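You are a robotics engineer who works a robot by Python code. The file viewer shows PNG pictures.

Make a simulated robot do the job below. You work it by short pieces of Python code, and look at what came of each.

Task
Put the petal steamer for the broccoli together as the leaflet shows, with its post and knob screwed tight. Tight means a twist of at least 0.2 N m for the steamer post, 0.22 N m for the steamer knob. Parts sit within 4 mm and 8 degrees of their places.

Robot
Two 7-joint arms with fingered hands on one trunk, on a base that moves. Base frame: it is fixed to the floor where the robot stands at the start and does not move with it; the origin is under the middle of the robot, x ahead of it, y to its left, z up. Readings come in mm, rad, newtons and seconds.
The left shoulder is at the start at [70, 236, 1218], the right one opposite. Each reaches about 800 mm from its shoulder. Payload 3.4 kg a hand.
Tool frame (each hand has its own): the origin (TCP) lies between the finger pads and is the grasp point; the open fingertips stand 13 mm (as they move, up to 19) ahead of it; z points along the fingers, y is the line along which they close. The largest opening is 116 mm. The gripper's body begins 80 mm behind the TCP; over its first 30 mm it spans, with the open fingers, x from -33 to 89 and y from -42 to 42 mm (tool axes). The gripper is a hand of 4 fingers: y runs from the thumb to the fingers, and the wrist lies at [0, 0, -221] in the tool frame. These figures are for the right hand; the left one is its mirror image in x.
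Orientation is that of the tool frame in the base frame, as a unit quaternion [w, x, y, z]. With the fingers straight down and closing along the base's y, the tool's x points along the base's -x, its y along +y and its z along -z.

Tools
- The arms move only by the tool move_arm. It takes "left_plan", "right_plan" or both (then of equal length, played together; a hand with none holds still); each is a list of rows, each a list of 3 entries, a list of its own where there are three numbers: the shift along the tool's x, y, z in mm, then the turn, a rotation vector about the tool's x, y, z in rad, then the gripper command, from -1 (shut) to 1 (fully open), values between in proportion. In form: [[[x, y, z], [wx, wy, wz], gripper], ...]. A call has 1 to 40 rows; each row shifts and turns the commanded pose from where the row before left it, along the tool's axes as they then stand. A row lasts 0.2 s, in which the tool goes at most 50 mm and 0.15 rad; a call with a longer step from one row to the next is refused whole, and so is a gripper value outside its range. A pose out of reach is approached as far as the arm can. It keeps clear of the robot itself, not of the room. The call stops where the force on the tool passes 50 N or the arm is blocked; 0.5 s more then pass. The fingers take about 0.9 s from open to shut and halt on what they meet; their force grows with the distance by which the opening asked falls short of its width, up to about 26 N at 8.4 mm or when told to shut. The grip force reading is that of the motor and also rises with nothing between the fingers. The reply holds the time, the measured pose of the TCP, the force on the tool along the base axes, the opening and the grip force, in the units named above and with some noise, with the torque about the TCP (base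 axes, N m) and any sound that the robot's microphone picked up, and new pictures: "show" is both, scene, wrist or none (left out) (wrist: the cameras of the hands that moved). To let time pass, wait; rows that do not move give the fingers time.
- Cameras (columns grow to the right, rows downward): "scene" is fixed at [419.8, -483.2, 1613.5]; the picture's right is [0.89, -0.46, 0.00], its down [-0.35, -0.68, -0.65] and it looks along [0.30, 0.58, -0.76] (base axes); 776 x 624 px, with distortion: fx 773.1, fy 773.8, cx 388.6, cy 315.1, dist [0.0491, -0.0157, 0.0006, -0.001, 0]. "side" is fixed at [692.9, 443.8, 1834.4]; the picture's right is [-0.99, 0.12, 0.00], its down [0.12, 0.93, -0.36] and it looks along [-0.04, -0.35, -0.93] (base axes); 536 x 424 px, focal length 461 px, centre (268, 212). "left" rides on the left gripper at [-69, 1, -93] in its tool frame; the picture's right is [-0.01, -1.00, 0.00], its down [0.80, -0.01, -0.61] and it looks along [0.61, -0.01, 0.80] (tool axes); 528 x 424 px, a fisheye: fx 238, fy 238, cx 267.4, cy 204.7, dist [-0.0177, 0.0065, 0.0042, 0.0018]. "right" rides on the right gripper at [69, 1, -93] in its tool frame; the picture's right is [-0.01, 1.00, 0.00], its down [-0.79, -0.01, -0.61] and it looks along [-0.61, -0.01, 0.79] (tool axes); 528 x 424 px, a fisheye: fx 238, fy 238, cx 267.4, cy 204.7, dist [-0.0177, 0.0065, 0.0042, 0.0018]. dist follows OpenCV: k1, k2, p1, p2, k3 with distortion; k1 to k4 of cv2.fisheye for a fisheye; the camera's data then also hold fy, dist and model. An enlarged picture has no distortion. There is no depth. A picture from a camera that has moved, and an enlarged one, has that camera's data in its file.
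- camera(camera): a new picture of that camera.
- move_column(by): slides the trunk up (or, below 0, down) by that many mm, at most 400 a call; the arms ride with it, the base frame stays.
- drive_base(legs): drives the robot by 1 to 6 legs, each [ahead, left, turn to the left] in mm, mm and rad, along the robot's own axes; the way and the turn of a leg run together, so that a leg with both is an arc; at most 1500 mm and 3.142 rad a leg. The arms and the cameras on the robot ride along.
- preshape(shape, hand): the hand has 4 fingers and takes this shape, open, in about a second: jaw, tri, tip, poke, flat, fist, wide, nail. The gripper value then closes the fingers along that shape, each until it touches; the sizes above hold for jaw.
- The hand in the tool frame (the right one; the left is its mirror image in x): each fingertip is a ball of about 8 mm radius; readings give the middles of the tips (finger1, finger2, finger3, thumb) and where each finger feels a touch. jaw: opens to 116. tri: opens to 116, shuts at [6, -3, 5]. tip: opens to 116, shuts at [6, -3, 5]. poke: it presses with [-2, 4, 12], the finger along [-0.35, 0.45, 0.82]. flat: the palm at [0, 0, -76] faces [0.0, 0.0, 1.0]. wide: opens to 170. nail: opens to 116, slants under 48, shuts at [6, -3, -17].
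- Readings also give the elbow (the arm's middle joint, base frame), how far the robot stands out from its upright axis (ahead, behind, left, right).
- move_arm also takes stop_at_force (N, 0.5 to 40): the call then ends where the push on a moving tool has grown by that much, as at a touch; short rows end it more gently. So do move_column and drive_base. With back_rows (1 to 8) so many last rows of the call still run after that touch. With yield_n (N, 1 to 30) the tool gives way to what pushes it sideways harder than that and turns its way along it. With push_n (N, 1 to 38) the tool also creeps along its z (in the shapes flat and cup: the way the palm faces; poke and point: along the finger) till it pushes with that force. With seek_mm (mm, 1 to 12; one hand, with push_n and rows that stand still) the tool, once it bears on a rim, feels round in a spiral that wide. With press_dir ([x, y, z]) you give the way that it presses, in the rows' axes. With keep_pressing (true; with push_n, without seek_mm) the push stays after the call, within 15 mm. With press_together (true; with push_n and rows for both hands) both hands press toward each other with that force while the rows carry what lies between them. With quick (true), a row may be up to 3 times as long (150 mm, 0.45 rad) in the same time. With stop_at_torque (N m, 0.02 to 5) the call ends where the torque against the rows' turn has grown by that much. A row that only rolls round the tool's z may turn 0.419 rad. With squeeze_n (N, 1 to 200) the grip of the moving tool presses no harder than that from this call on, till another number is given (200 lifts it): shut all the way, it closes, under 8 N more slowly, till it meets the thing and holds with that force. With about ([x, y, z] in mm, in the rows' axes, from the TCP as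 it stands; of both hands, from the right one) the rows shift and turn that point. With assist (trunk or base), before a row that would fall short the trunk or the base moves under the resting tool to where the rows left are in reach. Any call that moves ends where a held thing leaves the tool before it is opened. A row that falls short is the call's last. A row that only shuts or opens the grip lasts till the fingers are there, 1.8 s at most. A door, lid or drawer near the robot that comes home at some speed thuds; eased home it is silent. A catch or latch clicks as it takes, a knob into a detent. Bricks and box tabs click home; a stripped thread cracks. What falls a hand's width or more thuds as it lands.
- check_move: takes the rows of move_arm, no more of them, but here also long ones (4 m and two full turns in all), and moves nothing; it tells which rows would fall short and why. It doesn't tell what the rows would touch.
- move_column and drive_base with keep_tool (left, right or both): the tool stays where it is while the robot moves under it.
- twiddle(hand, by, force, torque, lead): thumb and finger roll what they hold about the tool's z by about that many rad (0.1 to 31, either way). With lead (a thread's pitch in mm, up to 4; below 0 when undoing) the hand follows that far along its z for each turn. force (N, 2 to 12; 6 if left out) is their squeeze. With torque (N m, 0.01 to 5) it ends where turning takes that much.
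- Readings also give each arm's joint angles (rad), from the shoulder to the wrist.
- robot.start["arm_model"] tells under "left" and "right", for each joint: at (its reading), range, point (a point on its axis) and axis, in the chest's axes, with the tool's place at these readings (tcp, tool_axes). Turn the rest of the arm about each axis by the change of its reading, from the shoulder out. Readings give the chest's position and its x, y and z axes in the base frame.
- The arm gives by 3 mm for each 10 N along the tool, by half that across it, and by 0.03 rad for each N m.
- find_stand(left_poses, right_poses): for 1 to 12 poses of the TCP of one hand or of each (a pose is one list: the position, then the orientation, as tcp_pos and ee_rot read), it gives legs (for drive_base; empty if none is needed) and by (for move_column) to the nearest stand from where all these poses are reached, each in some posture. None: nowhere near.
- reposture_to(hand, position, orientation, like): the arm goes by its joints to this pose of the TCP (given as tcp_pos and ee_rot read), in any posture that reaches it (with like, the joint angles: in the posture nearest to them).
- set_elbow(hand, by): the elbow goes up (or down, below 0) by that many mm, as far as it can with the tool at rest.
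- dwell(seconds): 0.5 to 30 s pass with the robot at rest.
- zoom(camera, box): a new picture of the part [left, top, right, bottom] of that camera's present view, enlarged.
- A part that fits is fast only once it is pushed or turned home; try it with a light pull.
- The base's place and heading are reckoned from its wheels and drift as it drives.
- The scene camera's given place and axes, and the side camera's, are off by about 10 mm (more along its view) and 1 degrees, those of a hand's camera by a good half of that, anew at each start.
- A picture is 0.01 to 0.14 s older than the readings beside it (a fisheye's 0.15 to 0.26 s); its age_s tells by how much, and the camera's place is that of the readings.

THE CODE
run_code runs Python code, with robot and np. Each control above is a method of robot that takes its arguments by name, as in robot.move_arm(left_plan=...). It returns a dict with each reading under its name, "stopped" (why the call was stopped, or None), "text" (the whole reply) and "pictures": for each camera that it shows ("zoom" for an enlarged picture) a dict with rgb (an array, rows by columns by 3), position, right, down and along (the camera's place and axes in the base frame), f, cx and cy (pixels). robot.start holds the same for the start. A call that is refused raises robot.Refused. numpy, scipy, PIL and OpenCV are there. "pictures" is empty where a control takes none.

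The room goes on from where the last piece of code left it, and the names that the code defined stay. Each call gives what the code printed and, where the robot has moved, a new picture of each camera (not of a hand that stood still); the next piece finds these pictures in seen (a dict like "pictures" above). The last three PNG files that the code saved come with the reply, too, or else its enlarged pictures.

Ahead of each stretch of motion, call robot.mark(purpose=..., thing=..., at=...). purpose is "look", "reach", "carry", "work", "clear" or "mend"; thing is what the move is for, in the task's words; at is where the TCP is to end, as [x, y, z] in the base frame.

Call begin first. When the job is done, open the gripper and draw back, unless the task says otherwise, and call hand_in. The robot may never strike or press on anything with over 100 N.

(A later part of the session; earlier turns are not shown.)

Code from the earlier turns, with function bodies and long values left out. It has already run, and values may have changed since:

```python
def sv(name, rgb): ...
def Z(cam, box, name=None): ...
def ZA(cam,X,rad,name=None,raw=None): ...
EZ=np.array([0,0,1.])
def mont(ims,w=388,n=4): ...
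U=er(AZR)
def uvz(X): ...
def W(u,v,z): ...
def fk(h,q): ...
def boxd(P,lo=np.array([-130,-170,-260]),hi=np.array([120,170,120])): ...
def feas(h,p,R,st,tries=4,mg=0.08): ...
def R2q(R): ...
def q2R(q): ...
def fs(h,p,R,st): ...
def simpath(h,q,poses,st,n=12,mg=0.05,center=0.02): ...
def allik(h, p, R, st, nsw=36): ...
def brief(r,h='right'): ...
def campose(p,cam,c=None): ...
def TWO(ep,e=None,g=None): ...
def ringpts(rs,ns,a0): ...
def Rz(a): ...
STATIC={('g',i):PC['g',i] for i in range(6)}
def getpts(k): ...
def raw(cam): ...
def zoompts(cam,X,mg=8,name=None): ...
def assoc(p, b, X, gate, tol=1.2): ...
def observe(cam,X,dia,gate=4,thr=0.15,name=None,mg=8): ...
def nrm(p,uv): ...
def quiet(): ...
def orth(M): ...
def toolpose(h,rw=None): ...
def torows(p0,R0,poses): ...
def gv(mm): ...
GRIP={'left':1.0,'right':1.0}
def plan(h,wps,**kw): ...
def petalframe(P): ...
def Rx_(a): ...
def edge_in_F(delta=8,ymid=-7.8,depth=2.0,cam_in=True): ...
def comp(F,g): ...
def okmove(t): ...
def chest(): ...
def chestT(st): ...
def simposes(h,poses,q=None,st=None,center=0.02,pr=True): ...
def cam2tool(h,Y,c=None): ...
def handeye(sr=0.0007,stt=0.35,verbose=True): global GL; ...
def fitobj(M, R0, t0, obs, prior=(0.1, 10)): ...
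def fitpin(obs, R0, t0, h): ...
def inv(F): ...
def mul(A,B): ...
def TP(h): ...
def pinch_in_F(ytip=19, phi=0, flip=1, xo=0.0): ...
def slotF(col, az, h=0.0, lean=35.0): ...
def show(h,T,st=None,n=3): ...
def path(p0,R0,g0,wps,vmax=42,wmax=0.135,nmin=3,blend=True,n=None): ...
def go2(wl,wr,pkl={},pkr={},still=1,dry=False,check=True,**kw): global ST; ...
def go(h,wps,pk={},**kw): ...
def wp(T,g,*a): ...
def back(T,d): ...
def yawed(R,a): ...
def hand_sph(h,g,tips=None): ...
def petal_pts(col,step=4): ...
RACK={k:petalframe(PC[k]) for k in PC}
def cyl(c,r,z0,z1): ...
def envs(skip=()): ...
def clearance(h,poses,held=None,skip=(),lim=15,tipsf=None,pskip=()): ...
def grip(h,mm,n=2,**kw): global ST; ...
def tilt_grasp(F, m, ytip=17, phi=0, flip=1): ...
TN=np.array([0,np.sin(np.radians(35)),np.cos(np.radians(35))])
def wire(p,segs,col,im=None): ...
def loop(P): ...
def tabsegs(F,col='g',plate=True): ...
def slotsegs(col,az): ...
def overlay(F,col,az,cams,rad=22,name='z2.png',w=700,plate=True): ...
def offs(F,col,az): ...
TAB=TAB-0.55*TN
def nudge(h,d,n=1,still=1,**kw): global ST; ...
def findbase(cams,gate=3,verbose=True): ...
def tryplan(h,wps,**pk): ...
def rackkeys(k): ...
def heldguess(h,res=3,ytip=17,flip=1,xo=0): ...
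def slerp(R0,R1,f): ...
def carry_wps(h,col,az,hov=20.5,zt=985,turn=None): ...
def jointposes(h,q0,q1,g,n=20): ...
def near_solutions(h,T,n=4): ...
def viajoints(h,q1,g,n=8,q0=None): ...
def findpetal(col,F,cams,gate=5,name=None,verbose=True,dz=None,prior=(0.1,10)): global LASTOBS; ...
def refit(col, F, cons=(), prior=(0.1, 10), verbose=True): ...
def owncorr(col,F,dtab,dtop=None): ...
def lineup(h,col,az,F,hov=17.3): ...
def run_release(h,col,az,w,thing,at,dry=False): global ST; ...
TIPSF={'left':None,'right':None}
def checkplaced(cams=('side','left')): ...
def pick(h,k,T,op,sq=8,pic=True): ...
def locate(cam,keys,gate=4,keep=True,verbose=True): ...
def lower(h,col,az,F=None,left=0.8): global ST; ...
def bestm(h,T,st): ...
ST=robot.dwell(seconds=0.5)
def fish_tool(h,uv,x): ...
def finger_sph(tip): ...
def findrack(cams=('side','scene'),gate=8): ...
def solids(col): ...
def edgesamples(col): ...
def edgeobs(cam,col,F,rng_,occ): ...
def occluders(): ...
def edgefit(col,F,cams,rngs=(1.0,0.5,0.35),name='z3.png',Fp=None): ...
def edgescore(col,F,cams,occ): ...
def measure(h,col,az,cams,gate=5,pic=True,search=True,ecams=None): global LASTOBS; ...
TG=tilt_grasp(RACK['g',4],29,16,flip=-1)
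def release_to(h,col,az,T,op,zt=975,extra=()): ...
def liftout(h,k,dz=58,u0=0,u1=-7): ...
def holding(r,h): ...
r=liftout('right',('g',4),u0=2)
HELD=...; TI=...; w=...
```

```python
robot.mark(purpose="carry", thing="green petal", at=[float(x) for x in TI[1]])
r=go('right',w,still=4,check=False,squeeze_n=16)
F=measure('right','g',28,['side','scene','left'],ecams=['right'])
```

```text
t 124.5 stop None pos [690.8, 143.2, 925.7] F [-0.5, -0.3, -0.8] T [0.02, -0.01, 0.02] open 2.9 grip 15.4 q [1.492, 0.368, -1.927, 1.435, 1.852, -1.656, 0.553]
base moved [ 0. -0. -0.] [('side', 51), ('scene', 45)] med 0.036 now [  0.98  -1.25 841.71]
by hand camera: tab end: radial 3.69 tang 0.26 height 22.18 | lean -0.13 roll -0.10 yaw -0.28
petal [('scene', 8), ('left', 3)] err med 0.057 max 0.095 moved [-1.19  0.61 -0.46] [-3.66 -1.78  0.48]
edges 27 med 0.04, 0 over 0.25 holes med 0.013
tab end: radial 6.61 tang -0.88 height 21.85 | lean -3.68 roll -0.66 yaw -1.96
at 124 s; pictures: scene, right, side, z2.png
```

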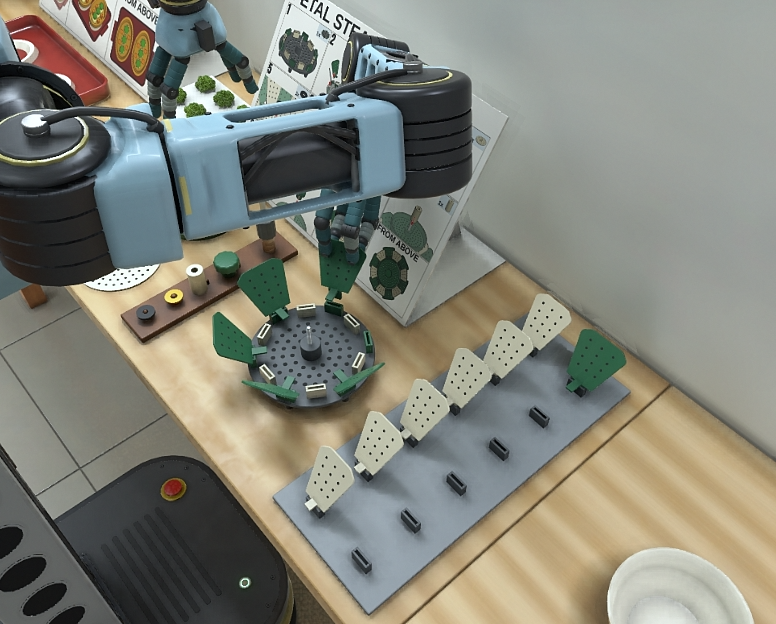

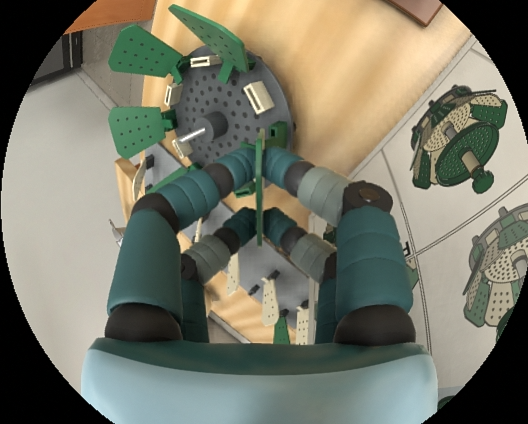

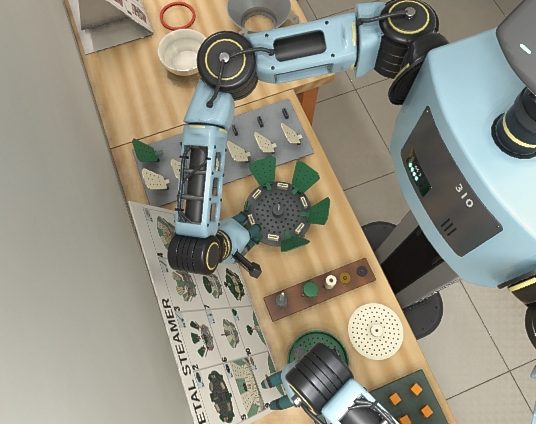

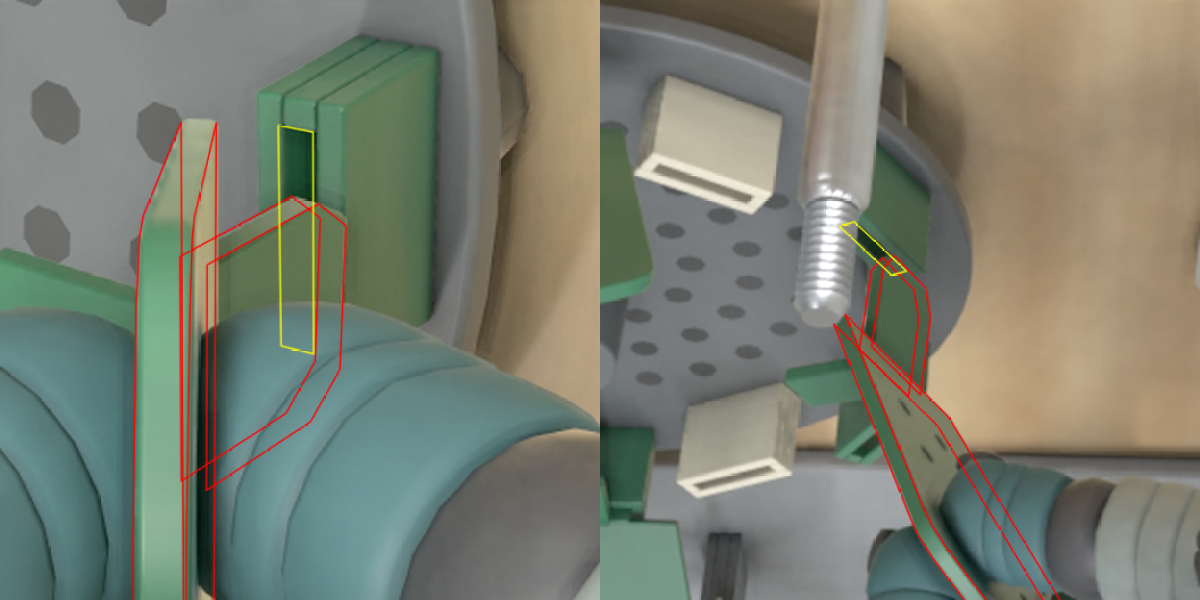

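```python
def lineup(h,col,az,F,hov=17.6,lean=35,minclear=4):
    HELD[h]=mul(inv(TP(h)),F); TI=mul(slotF(col,az,hov,lean),inv(HELD[h])); TE=mul(slotF(col,az,0.5,lean),inv(HELD[h]))
    c=clearance(h,[(TI[1],TI[0],GRIP[h]),(TE[1],TE[0],GRIP[h])],tipsf=TIPSF[h])
    if c and min(v[0] for v in c.values())<minclear: print('too tight'); return None
    return go(h,[wp(TI,GRIP[h])],pk=dict(nmin=2,wmax=0.04),still=4)
r=lineup('right','g',28,F,lean=34.3)
if r: F=measure('right','g',28,['scene','left'],gate=2,ecams=['right','left'])
```

```text
right clearances {('hand', 'leaflet'): (2.2, 2)}
too tight
at 124 s; pictures: none, as the robot has not moved
```

```python
R,p=TP('right'); Rc,tc=chest(); x_,R_,P_,A_=fk('right',np.array(ST['right_joint angles'])); ax=Rc@A_[5]; wc=p-221.4*R[:,2]
nl=-U*np.cos(np.radians(30.4))+EZ*np.sin(np.radians(30.4)); print('wrist centre to leaflet',(wc-W(127,0,825))@nl,'axis.n',ax@nl,uvz(wc))
def cylsegs(c,ax,r,hl):
    a=np.cross(ax,EZ); a/=np.linalg.norm(a); b=np.cross(ax,a); S=[]
    for s in (-hl,hl): S+=loop([c+ax*s+r*(np.cos(t)*a+np.sin(t)*b) for t in np.linspace(0,6.283,24,endpoint=False)])
    return S
ims=[]
for cam in ('side','scene'):
    z=ZA(cam,wc-[0,0,30],110); ims.append(wire(z,cylsegs(wc,ax,36,36),(255,0,0)))
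sv('z1.png',mont(ims,776,2))
```

```text
wrist centre to leaflet 83.41198346643374 axis.n -0.8226285522806385 [ 199.307  105.278 1113.079]
at 124 s; pictures: z1.png
```

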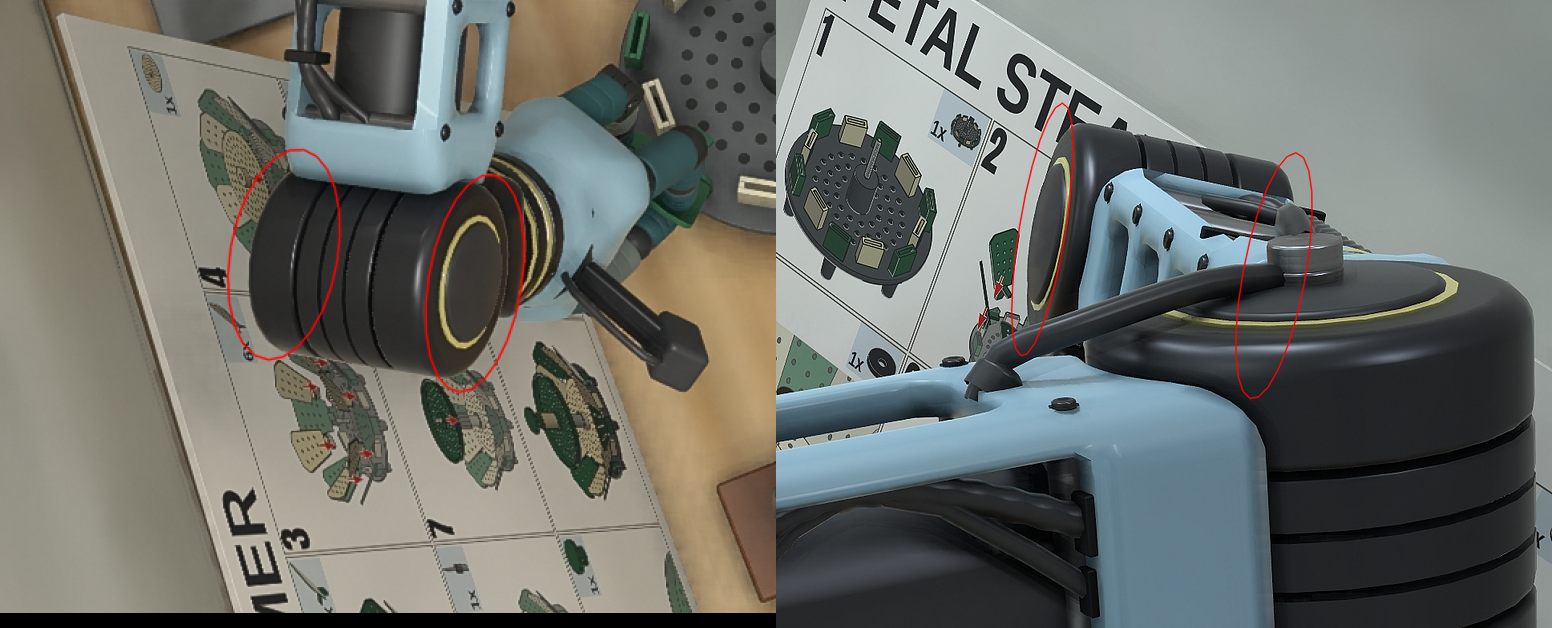

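```python
def hand_sph(h,g,tips=None):
    y=8+(g+1)/2*58; S=[]
    if tips is None: tips=[(x,sg*y,5,sg,x) for x in (19,-19) for sg in (1,-1)]
    for t in tips: S+=finger_sph(t)
    B=[[x,yy,z,13] for z in (-92,-110) for x in (-20,0,20) for yy in (-29,0,29)]
    B+=[[0,0,-130,35],[0,0,-160,32],[0,0,-190,32],[0,0,-221,48],[72,0,-98,18],[50,0,-108,10],[-45,0,-125,15]]
    B=np.array(B,float)
    if h=='left': B[:,0]*=-1
    return np.vstack([np.array(S),B])
r=lineup('right','g',28,F,lean=34.5)
if r: F=measure('right','g',28,['scene','left'],gate=2,ecams=['right','left'])
```

```text
right clearances {}
t 125.9 stop None pos [688.4, 141.6, 919.6] F [-0.3, -1.0, 0.8] T [0.0, 0.0, -0.03] open 2.9 grip 16.4 q [1.464, 0.33, -1.936, 1.374, 1.862, -1.695, 0.492]
base moved [ 0.  0. -0.] [('side', 49), ('scene', 45)] med 0.035 now [  0.98  -1.25 841.71]
by hand camera: tab end: radial -0.87 tang -0.96 height 16.65 | lean -0.52 roll 0.23 yaw 0.28
petal [('scene', 8), ('left', 4)] err med 0.025 max 0.041 moved [0.14 0.14 0.1 ] [ 0.19  0.23 -0.26]
edges 89 med 0.05, 1 over 0.25 holes med 0.007
tab end: radial -0.80 tang -0.99 height 16.76 | lean -0.43 roll 0.13 yaw 0.50
at 126 s; pictures: scene, right, side, z2.png
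```

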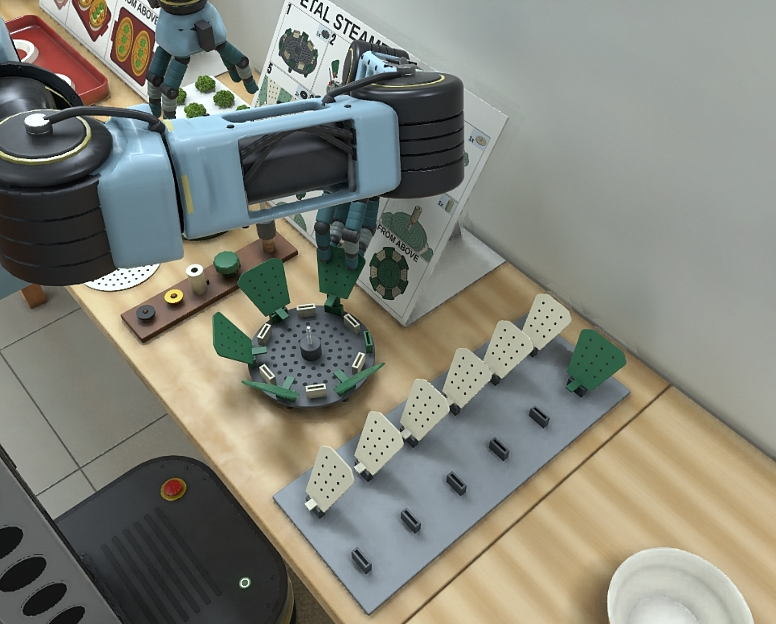

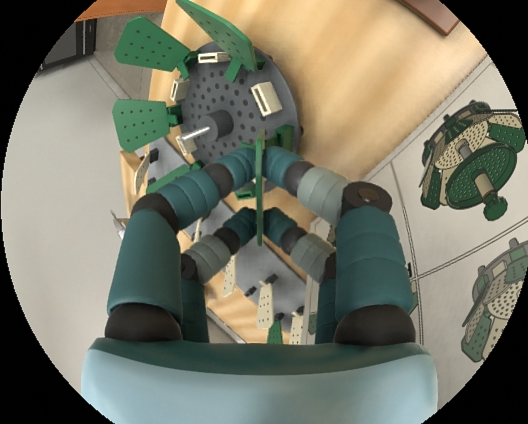

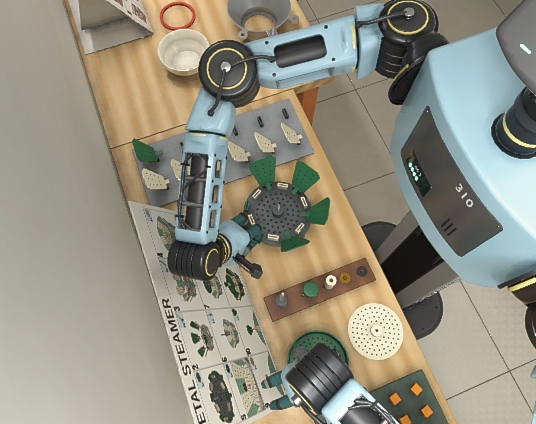

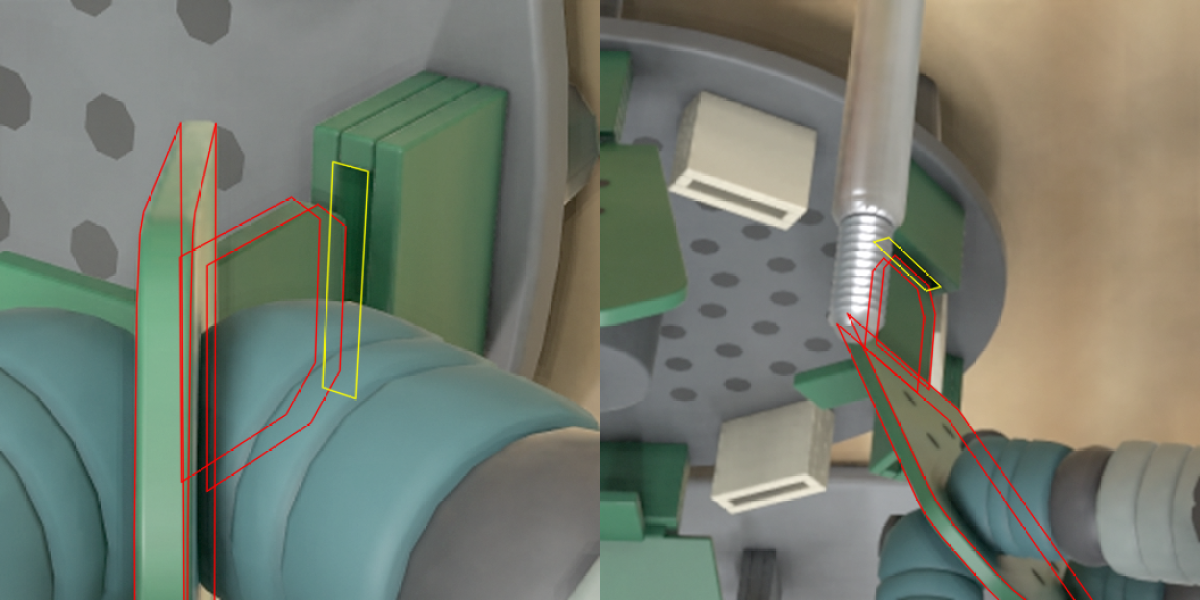

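```python
def finish(h,col,az,F,cams,ecams,tolr=0.3):
    for it in range(3):
        HELD[h]=mul(inv(TP(h)),F); d=F[1]+F[0]@TAB-(slotF(col,az,0)[1]+slotF(col,az,0)[0]@TAB); e=slotF(col,az,0)[0]@TN
        if abs(d@e)<=tolr or (abs(d@e)<0.6 and d[2]>17.5): break
        nudge(h,[-d[0],-d[1],min(0,17.0-d[2])],still=4); F=measure(h,col,az,cams,gate=2,pic=False,ecams=ecams)
    r=lower(h,col,az,F)
    F=measure(h,col,az,cams,gate=2.5,pic=False,ecams=ecams); return F
F=finish('right','g',28,F,['scene','left'],['right','left'])
findrack()
for m,op in ((33,26),(35,26),(37,26)):
    TG=tilt_grasp(RACK['g',5],m,15,flip=-1); clearance('right',[(back(TG,d)[1],TG[0],gv(op)) for d in (62,42,20,0)],lim=25)
quiet()
```

```text
t 127.0 stop None pos [688.5, 141.5, 919.6] F [-0.2, -0.1, -0.1] T [0.02, -0.01, -0.02] open 2.9 grip 15.8 q [1.464, 0.332, -1.936, 1.374, 1.862, -1.695, 0.492]
base moved [-0.  0. -0.] [('side', 50), ('scene', 45)] med 0.036 now [  0.98  -1.25 841.71]
by hand camera: tab end: radial -0.69 tang -1.12 height 16.77 | lean -0.45 roll 0.12 yaw 0.47
petal [('scene', 8), ('left', 4)] err med 0.048 max 0.139 moved [ 0.05 -0.02 -0.03] [ 0.21 -0.06 -0.08]
edges 89 med 0.04, 2 over 0.25 holes med 0.026
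tab end: radial -0.77 tang -1.09 height 16.80 | lean -0.39 roll 0.09 yaw 0.46
t 128.1 stop None pos [687.9, 144.3, 919.4] F [0.7, -0.7, -0.5] T [-0.02, -0.02, -0.03] open 2.9 grip 16.2 q [1.463, 0.323, -1.932, 1.365, 1.864, -1.696, 0.492]
base moved [ 0. -0.  0.] [('side', 49), ('scene', 45)] med 0.035 now [  0.98  -1.25 841.71]
by hand camera: tab end: radial 0.74 tang 0.44 height 16.97 | lean -0.38 roll 0.11 yaw 0.44
petal [('scene', 8), ('left', 5)] err med 0.086 max 0.443 moved [0.09 0.26 0.04] [ 0.17 -0.32 -0.16]
edges 90 med 0.04, 1 over 0.25 holes med 0.028
tab end: radial 0.95 tang 0.53 height 17.14 | lean -0.38 roll 0.13 yaw 0.52
t 129.2 stop None pos [689.1, 143.2, 918.0] F [0.5, 0.8, -0.7] T [0.01, 0.01, -0.04] open 2.7 grip 15.7 q [1.463, 0.328, -1.934, 1.368, 1.861, -1.695, 0.492]
base moved [ 0.  0. -0.] [('side', 49), ('scene', 45)] med 0.035 now [  0.98  -1.25 841.71]
by hand camera: tab end: radial 0.24 tang -0.46 height 16.47 | lean -0.42 roll 0.12 yaw 0.58
petal [('scene', 8), ('left', 5)] err med 0.062 max 0.356 moved [-0.18 -0.29 -0.03] [ 0.3  -0.11 -0.21]
edges 91 med 0.05, 3 over 0.25 holes med 0.018
tab end: radial -0.05 tang -0.74 height 16.28 | lean -0.30 roll 0.04 yaw 0.67
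tab end: radial -0.05 tang -0.74 height 16.28 | lean -0.30 roll 0.04 yaw 0.67
t 131.8 stop None pos [687.9, 143.6, 903.3] F [1.1, 0.1, -0.2] T [-0.01, 0.02, -0.04] open 2.7 grip 16.6 q [1.429, 0.307, -1.941, 1.332, 1.841, -1.677, 0.48]
mean force [0.22, -0.2, -0.08]
base moved [-0.06  0.14  0.13] [('side', 49), ('scene', 45)] med 0.033 now [  0.96  -1.1  841.71]
by hand camera: tab end: radial 0.34 tang 0.47 height 0.97 | lean -0.25 roll 0.02 yaw 0.50
petal [('scene', 8), ('left', 3)] err med 0.052 max 0.161 moved [ 0.04  0.22 -0.17] [ 0.15 -0.21 -0.32]
edges 87 med 0.05, 3 over 0.25 holes med 0.022
tab end: radial 0.18 tang 0.31 height 1.27 | lean 0.04 roll -0.17 yaw 0.68
rack from start: du -19.2 dv 1.0 yaw -0.66 [(('g', 5), 'side', 12), (('c', 0), 'side', 12), (('c', 1), 'side', 12), (('c', 2), 'side', 12), (('c', 5), 'side', 12), (('g', 5), 'scene', 12), (('c', 0), 'scene', 12), (('c', 1), 'scene', 12), (('c', 2), 'scene', 12), (('c', 3), 'scene', 12), (('c', 4), 'scene', 12), (('c', 5), 'scene', 12)] med 0.074
right clearances {('hand', 'wall'): (5.6, 1), ('hand', ('rack', 'g', 5)): (5.8, 3)}
right clearances {('hand', 'wall'): (15.6, 1), ('hand', ('rack', 'g', 5)): (5.6, 3)}
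right clearances {('hand', 'wall'): (19.6, 4), ('hand', ('rack', 'g', 5)): (5.4, 3)}
at 132 s; pictures: scene, right, side
```

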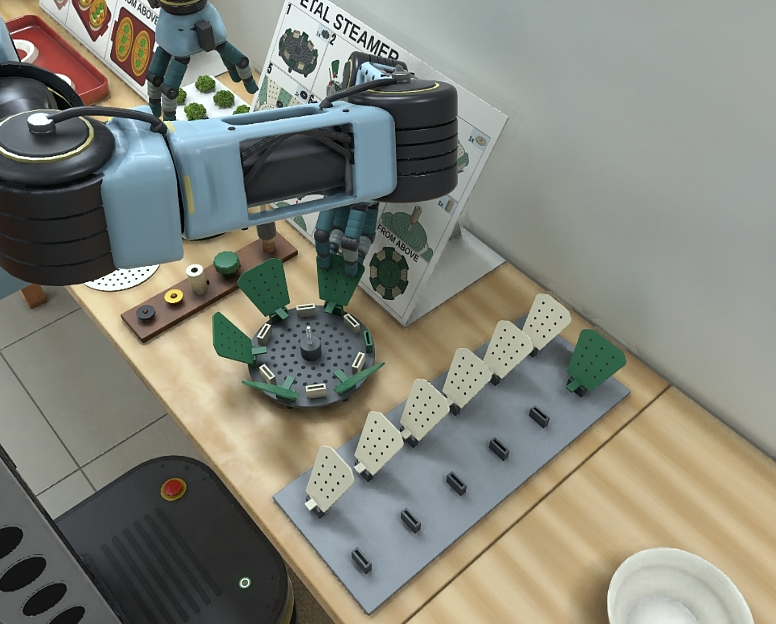

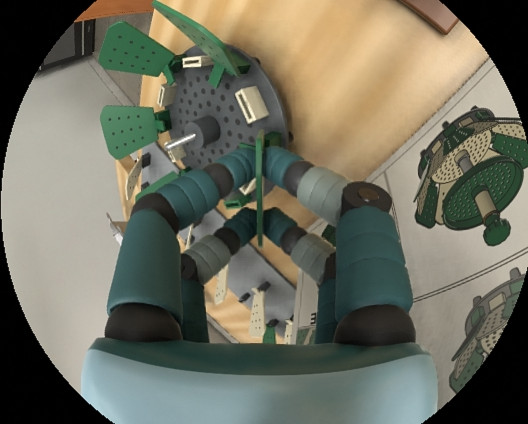

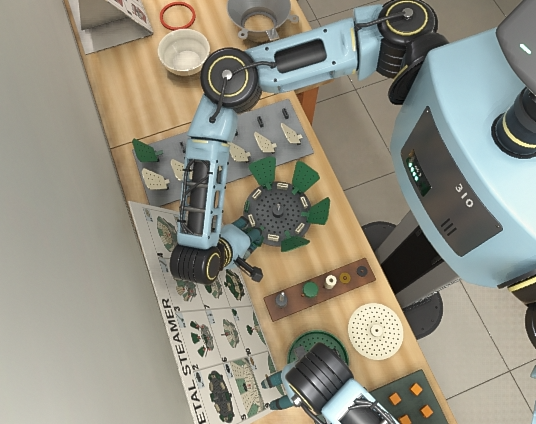

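```python
import inspect
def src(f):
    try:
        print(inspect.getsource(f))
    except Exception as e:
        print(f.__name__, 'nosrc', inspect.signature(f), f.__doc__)
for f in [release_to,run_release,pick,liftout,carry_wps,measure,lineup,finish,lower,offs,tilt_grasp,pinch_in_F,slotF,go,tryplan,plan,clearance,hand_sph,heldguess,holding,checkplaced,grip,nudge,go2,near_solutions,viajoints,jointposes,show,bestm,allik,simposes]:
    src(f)
```

```text
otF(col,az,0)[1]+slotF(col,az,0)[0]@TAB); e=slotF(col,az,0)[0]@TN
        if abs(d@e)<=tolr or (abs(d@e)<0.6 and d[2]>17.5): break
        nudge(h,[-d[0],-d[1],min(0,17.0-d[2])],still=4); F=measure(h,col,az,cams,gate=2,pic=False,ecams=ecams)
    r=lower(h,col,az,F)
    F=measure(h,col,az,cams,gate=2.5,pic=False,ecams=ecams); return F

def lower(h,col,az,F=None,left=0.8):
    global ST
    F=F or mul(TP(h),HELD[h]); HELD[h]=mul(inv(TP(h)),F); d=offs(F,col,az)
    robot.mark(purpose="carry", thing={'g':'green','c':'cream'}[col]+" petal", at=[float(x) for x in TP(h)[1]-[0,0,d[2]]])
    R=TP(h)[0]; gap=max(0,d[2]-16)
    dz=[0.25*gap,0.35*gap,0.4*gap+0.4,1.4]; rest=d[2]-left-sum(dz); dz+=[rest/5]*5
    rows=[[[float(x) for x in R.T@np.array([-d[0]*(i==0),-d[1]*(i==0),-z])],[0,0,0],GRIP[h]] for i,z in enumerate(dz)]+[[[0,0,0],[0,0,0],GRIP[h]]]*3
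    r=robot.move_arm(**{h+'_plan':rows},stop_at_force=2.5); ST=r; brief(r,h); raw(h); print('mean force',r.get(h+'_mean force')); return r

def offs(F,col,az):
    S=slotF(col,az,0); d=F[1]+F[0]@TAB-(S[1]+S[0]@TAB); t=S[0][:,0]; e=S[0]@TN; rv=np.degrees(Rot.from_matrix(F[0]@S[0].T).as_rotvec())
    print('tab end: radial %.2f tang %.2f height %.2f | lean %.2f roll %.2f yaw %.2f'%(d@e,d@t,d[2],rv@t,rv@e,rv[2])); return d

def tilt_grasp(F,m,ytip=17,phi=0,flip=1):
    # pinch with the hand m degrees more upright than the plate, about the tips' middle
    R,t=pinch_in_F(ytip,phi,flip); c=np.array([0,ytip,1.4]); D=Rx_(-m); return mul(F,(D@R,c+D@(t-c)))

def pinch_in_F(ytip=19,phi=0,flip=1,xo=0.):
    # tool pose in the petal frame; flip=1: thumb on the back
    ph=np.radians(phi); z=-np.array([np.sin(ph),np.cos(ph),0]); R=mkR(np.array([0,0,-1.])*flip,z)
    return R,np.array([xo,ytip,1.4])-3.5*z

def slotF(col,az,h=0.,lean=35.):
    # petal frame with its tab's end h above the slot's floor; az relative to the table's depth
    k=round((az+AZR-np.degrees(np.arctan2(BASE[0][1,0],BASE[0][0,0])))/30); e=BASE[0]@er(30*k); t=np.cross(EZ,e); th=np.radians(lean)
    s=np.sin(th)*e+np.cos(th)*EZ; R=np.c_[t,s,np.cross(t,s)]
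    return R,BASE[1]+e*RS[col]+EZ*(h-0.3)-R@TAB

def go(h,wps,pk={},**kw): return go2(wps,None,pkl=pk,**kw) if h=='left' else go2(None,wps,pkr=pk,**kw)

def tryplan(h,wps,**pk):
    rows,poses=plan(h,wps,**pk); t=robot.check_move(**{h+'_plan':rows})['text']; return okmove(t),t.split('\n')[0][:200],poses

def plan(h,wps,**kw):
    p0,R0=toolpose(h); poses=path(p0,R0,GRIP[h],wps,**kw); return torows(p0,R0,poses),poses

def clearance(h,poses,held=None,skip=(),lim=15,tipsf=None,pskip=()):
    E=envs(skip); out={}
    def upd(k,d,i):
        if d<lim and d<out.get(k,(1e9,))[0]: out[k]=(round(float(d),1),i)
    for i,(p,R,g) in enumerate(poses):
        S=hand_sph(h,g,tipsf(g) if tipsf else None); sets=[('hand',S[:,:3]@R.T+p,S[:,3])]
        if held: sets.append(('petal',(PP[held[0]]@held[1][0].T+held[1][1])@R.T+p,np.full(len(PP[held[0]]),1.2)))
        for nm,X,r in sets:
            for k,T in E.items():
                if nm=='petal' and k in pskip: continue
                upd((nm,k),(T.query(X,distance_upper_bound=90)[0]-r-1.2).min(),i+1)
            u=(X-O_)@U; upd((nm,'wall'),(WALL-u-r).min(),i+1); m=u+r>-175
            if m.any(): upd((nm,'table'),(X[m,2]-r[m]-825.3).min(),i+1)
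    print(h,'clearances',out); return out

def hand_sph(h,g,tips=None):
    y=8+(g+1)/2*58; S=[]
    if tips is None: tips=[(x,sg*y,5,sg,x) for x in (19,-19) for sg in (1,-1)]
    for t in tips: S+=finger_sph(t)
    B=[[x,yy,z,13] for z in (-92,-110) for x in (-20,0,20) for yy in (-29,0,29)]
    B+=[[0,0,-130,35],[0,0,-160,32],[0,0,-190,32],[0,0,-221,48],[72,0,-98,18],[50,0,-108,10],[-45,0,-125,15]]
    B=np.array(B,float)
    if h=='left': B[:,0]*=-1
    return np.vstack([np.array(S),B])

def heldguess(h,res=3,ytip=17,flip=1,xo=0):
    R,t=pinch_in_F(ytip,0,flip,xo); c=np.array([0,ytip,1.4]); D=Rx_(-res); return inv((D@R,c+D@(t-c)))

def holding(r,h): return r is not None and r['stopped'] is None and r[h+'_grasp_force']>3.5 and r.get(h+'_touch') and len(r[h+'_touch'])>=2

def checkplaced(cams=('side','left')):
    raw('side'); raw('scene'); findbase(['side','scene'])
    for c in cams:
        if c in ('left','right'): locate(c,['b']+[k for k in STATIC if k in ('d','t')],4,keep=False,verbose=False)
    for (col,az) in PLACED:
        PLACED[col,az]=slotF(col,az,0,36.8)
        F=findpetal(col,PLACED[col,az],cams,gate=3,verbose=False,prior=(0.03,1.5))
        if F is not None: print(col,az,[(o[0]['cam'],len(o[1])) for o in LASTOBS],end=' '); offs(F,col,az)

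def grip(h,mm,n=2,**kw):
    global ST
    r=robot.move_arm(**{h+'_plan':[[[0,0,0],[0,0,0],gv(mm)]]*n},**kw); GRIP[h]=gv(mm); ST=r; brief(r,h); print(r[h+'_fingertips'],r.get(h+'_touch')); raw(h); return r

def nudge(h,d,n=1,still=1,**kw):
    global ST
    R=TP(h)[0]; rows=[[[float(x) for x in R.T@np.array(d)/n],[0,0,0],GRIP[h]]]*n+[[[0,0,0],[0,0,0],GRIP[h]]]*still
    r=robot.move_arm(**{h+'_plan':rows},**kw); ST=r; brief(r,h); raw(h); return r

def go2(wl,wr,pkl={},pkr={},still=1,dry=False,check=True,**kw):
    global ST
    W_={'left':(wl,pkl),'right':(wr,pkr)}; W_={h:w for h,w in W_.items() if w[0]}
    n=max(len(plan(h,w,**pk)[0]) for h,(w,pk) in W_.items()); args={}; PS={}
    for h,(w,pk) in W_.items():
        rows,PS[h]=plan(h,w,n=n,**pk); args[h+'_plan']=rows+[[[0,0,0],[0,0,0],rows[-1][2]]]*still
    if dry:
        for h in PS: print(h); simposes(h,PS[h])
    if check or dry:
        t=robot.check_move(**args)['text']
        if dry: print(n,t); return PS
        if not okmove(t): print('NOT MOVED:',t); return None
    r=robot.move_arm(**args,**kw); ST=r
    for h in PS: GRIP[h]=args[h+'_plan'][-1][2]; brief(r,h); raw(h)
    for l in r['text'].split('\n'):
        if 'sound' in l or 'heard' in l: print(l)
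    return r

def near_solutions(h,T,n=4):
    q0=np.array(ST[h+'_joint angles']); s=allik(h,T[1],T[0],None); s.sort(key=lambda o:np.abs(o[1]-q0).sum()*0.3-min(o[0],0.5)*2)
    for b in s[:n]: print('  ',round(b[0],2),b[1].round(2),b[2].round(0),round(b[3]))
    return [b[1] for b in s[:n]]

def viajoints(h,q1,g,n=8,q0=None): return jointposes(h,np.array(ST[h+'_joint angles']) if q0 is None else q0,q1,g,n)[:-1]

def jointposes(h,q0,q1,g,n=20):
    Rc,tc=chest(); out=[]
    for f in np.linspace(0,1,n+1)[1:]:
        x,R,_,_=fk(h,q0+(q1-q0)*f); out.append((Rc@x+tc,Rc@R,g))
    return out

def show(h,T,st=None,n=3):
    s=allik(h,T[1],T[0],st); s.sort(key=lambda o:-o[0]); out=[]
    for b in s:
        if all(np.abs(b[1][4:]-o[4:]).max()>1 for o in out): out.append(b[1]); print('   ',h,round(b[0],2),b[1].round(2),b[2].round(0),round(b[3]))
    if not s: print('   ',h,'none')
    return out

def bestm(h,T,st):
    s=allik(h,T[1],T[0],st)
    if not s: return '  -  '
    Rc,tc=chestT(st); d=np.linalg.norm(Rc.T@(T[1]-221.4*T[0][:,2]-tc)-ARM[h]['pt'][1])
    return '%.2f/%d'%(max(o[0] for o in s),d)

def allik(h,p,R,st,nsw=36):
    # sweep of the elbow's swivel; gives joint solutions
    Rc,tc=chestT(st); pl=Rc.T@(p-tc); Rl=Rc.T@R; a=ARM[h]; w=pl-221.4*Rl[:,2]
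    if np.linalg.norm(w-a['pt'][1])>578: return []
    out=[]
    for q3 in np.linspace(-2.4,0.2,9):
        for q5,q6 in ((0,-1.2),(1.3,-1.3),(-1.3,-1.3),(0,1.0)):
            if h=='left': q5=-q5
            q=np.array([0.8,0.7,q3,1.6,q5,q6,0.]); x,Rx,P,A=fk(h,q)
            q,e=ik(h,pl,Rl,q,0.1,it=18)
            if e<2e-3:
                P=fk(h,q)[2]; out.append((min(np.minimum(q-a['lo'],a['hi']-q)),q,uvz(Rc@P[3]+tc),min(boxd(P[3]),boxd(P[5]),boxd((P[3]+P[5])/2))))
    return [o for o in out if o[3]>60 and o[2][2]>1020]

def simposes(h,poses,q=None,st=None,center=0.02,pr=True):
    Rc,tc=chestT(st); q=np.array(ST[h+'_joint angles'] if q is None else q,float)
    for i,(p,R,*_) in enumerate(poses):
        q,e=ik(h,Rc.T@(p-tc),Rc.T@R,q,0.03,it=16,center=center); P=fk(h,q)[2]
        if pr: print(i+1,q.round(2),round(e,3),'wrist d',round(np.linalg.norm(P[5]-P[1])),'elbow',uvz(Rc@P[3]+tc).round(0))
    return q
at 132 s; pictures: none, as the robot has not moved
```

```python
for c in ['scene','side','left','right']: raw(c)
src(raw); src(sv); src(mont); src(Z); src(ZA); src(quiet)
from PIL import Image
for c in ['scene','side','right']:
    p=robot.camera(camera=c)['pictures'][c]
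    Image.fromarray(p['rgb']).save(c+'_now.png')
```

```text
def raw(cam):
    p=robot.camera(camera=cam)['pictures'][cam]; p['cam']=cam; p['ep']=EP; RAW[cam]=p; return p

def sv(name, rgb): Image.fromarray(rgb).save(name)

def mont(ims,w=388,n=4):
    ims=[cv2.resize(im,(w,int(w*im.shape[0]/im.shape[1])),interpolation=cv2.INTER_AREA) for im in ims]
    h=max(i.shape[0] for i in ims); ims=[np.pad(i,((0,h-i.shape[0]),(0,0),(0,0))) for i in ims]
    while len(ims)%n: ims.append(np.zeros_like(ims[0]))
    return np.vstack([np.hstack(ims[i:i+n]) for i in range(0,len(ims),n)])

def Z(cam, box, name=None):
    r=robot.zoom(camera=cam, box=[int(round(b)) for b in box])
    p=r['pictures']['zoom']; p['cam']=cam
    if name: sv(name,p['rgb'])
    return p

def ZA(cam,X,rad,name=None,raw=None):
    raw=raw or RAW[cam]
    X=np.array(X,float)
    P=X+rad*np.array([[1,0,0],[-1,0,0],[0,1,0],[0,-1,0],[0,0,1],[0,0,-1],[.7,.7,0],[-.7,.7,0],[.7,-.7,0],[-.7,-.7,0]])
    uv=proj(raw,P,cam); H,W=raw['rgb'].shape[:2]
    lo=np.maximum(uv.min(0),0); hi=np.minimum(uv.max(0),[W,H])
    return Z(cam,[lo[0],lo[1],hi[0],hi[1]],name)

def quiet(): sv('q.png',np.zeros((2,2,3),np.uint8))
at 132 s; pictures: scene_now.png, side_now.png, right_now.png
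```

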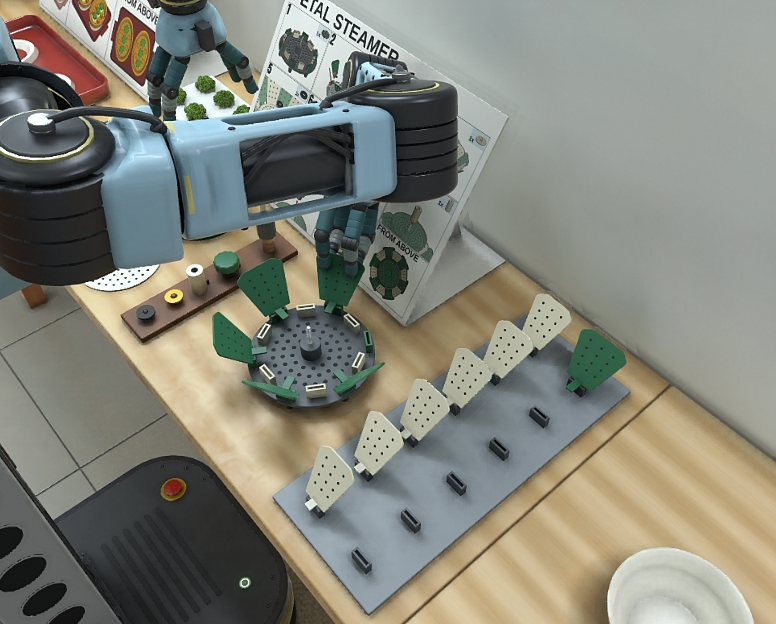

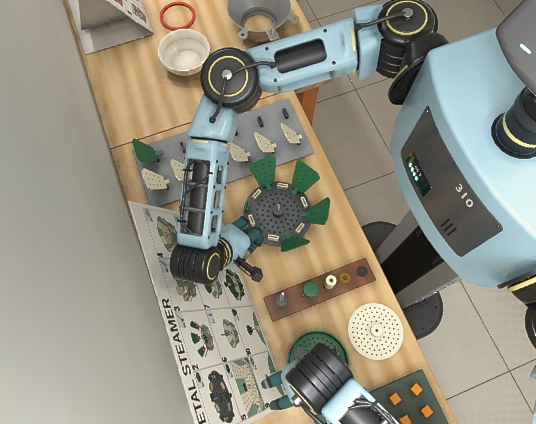

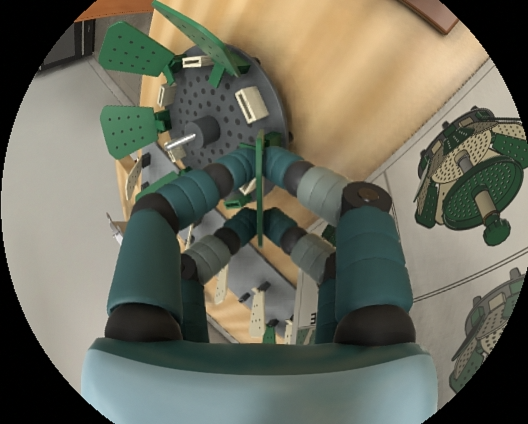

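```python
findrack()
for m in (35,):
    TG=tilt_grasp(RACK['g',5],m,15,flip=-1)
    print(uvz(TG[1]), TG[0][:,2]@U, TG[0][:,2])
    w=release_to('right','g',28,TG,26,zt=985)
    for x in w: print(uvz(x[0]).round(0), uvz(x[0]-221*x[1][:,2]).round(0))
    run_release('right','g',28,w,'green petal',TG[1],dry=True)
quiet()
```

```text
rack from start: du -19.2 dv 1.0 yaw -0.65 [(('g', 5), 'side', 12), (('c', 0), 'side', 12), (('c', 1), 'side', 12), (('c', 2), 'side', 12), (('c', 5), 'side', 12), (('g', 5), 'scene', 12), (('c', 0), 'scene', 12), (('c', 1), 'scene', 12), (('c', 2), 'scene', 12), (('c', 3), 'scene', 12), (('c', 4), 'scene', 12), (('c', 5), 'scene', 12)] med 0.073
[ 249.909 -249.9    886.118] -0.033663434113280745 [-0.032 -0.009 -0.999]
[ 90.  48. 904.] [ 203.  110. 1083.]
[109.  58. 933.] [ 221.  120. 1113.]
[152. -34. 985.] [ 239.    4. 1184.]
[ 209. -158.  985.] [ 254. -144. 1201.]
[ 252. -250.  948.] [ 259. -250. 1169.]
[ 251. -250.  928.] [ 259. -250. 1149.]
19 every row is in reach
right clearances {('hand', ('placed', 'g', 28)): (3.9, 1), ('hand', 'leaflet'): (6.2, 7)}
at 132 s; pictures: scene, side
```

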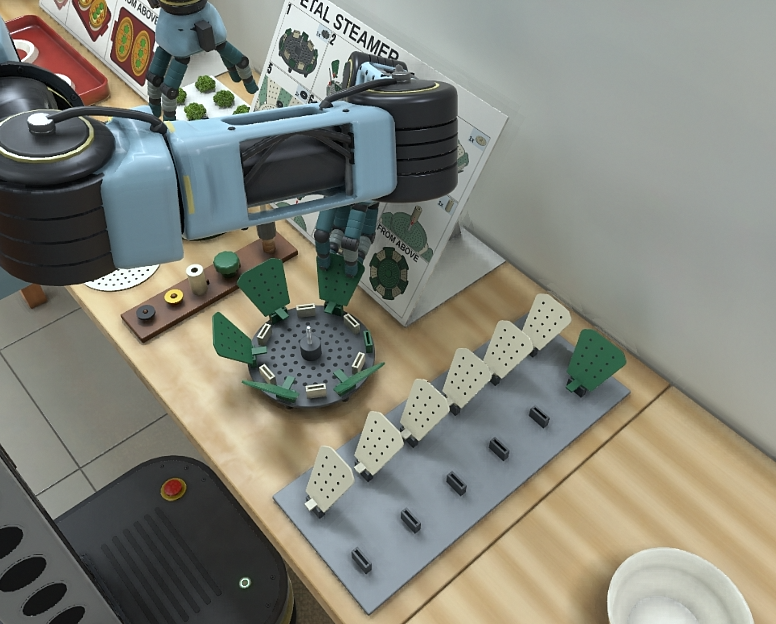

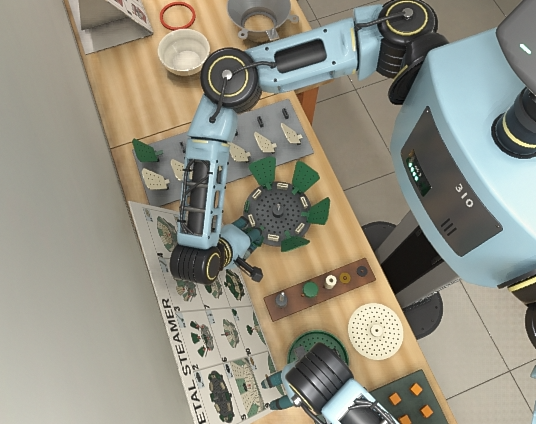

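```python
w=release_to('right','g',28,TG,26,zt=985)
w[2]=(w[2][0]-U*28,)+tuple(w[2][1:]); w[3]=(w[3][0]-U*12,)+tuple(w[3][1:])
T0=TP('right'); poses=path(T0[1],T0[0],gv(18),w[1:]); simposes('right',poses)
r=run_release('right','g',28,w,'green petal',TG[1])
checkplaced(('side',))
quiet()
```

```text
1 [ 1.43  0.29 -1.93  1.3   1.85 -1.7   0.46] 0.0 wrist d 495 elbow [  41. -111. 1215.]
2 [ 1.45  0.28 -1.92  1.28  1.86 -1.72  0.45] 0.0 wrist d 498 elbow [  42. -107. 1218.]
3 [ 1.47  0.28 -1.91  1.27  1.87 -1.74  0.44] 0.0 wrist d 500 elbow [  43. -107. 1224.]
4 [ 1.52  0.38 -1.91  1.36  1.87 -1.73  0.47] 0.0 wrist d 485 elbow [  39. -133. 1238.]
5 [ 1.58  0.53 -1.9   1.49  1.85 -1.7   0.51] 0.0 wrist d 464 elbow [  26. -172. 1255.]
6 [ 1.63  0.67 -1.9   1.57  1.82 -1.68  0.51] 0.0 wrist d 450 elbow [   8. -205. 1267.]
7 [ 1.65  0.76 -1.9   1.56  1.78 -1.65  0.47] 0.0 wrist d 452 elbow [  -7. -226. 1270.]
8 [ 1.66  0.83 -1.9   1.51  1.75 -1.61  0.42] 0.0 wrist d 460 elbow [ -19. -240. 1271.]
9 [ 1.66  0.88 -1.9   1.44  1.72 -1.56  0.36] 0.0 wrist d 471 elbow [ -29. -251. 1270.]
10 [ 1.64  0.92 -1.89  1.36  1.7  -1.5   0.3 ] 0.0 wrist d 486 elbow [ -36. -258. 1266.]
11 [ 1.61  0.93 -1.88  1.24  1.69 -1.43  0.23] 0.0 wrist d 503 elbow [ -38. -260. 1259.]
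12 [ 1.56  0.93 -1.86  1.12  1.7  -1.35  0.17] 0.0 wrist d 519 elbow [ -38. -260. 1251.]
13 [ 1.52  0.9  -1.85  1.03  1.72 -1.31  0.13] 0.0 wrist d 531 elbow [ -34. -255. 1243.]
14 [ 1.49  0.89 -1.85  1.02  1.72 -1.29  0.12] 0.0 wrist d 532 elbow [ -33. -253. 1239.]
19 every row is in reach
right clearances {('hand', ('placed', 'g', 28)): (3.9, 1), ('hand', 'leaflet'): (13.8, 2)}
t 137.4 stop None pos [916.3, -105.0, 928.4] F [0.8, 0.2, 0.1] T [0.04, -0.02, 0.01] open 25.2 grip 0.0 q [1.51, 0.901, -1.864, 1.042, 1.716, -1.292, 0.138]
base moved [-0. -0.  0.] [('side', 47), ('scene', 45)] med 0.034 now [  0.96  -1.1  841.71]
g 148 [('side', 12)] tab end: radial -0.19 tang 0.12 height 0.14 | lean 1.89 roll 0.02 yaw -0.02
g -152 [('side', 12)] tab end: radial -0.32 tang -0.40 height -0.18 | lean 1.84 roll -0.08 yaw -0.12
g -92 [('side', 12)] tab end: radial -0.37 tang 0.27 height -0.13 | lean 1.78 roll -0.07 yaw -0.04
g 88 [('side', 12)] tab end: radial -0.02 tang -0.38 height 0.25 | lean 1.93 roll 0.13 yaw -0.01
g 28 [('side', 12)] tab end: radial -0.21 tang -0.11 height 0.11 | lean 1.88 roll -0.78 yaw 0.01
at 137 s; pictures: scene, right, side
```

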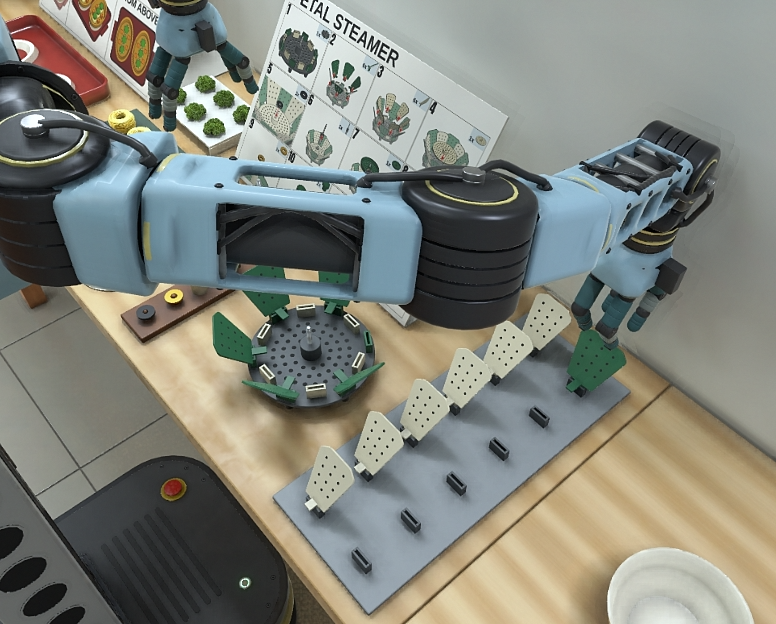

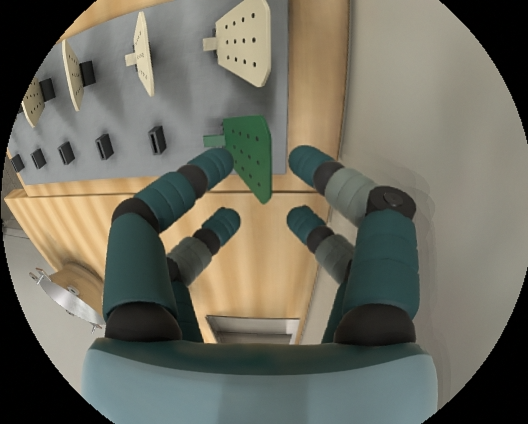

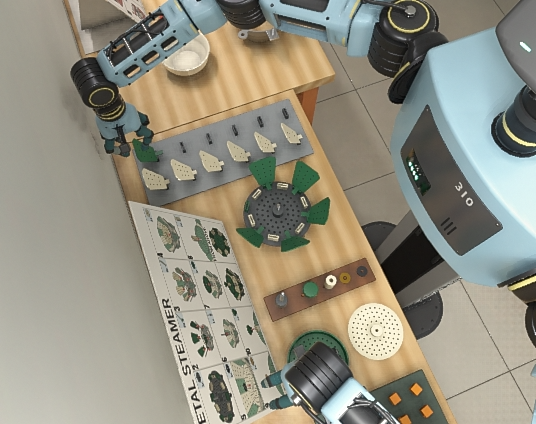

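```python
r=pick('right',('g',5),TG,26,sq=6)
print(holding(r,'right'))
quiet()
```

```text
locate right {('g', 5): 12, ('c', 5): 12, 'b': 0} med 0.116 max 0.54 rot [-18.5   3.4   0.1] shift [0.17 4.17 0.56] at pts [-1.3  -1.48 -1.17]
right clearances {('hand', 'wall'): (14.7, 1), ('hand', ('rack', 'g', 5)): (4.5, 3)}
t 138.9 stop None pos [910.5, -114.5, 884.9] F [1.1, 0.3, 0.3] T [0.0, 0.0, -0.04] open 25.2 grip 0.0 q [1.41, 0.874, -1.873, 0.969, 1.756, -1.192, 0.079]
locate right {('g', 5): 11, ('c', 5): 10, 'b': 0} med 0.094 max 0.48 rot [-18.9   4.9   1.2] shift [ 0.84  3.07 -0.28] at pts [-1.88 -1.13 -0.25]
tool error [-1.674 -1.481  0.341]
t 140.5 stop None pos [909.1, -112.3, 885.7] F [-1.6, 0.4, -0.7] T [0.04, 0.12, -0.01] open 2.3 grip 6.1 q [1.41, 0.873, -1.873, 0.963, 1.758, -1.196, 0.077]
[[19.2, 7.1, 5.3], [-17.9, 6.8, 4.2], [-19.0, -10.3, 3.6], [18.7, -8.9, 4.0]] [[18.4, 4.1, -1.4], [-18.2, 2.0, 1.5], [-19.7, -5.3, 6.0], [17.5, -3.7, 7.2]]
[-0.4, 0.11, 0.41]
True
at 141 s; pictures: scene, right, side, z1.png
```

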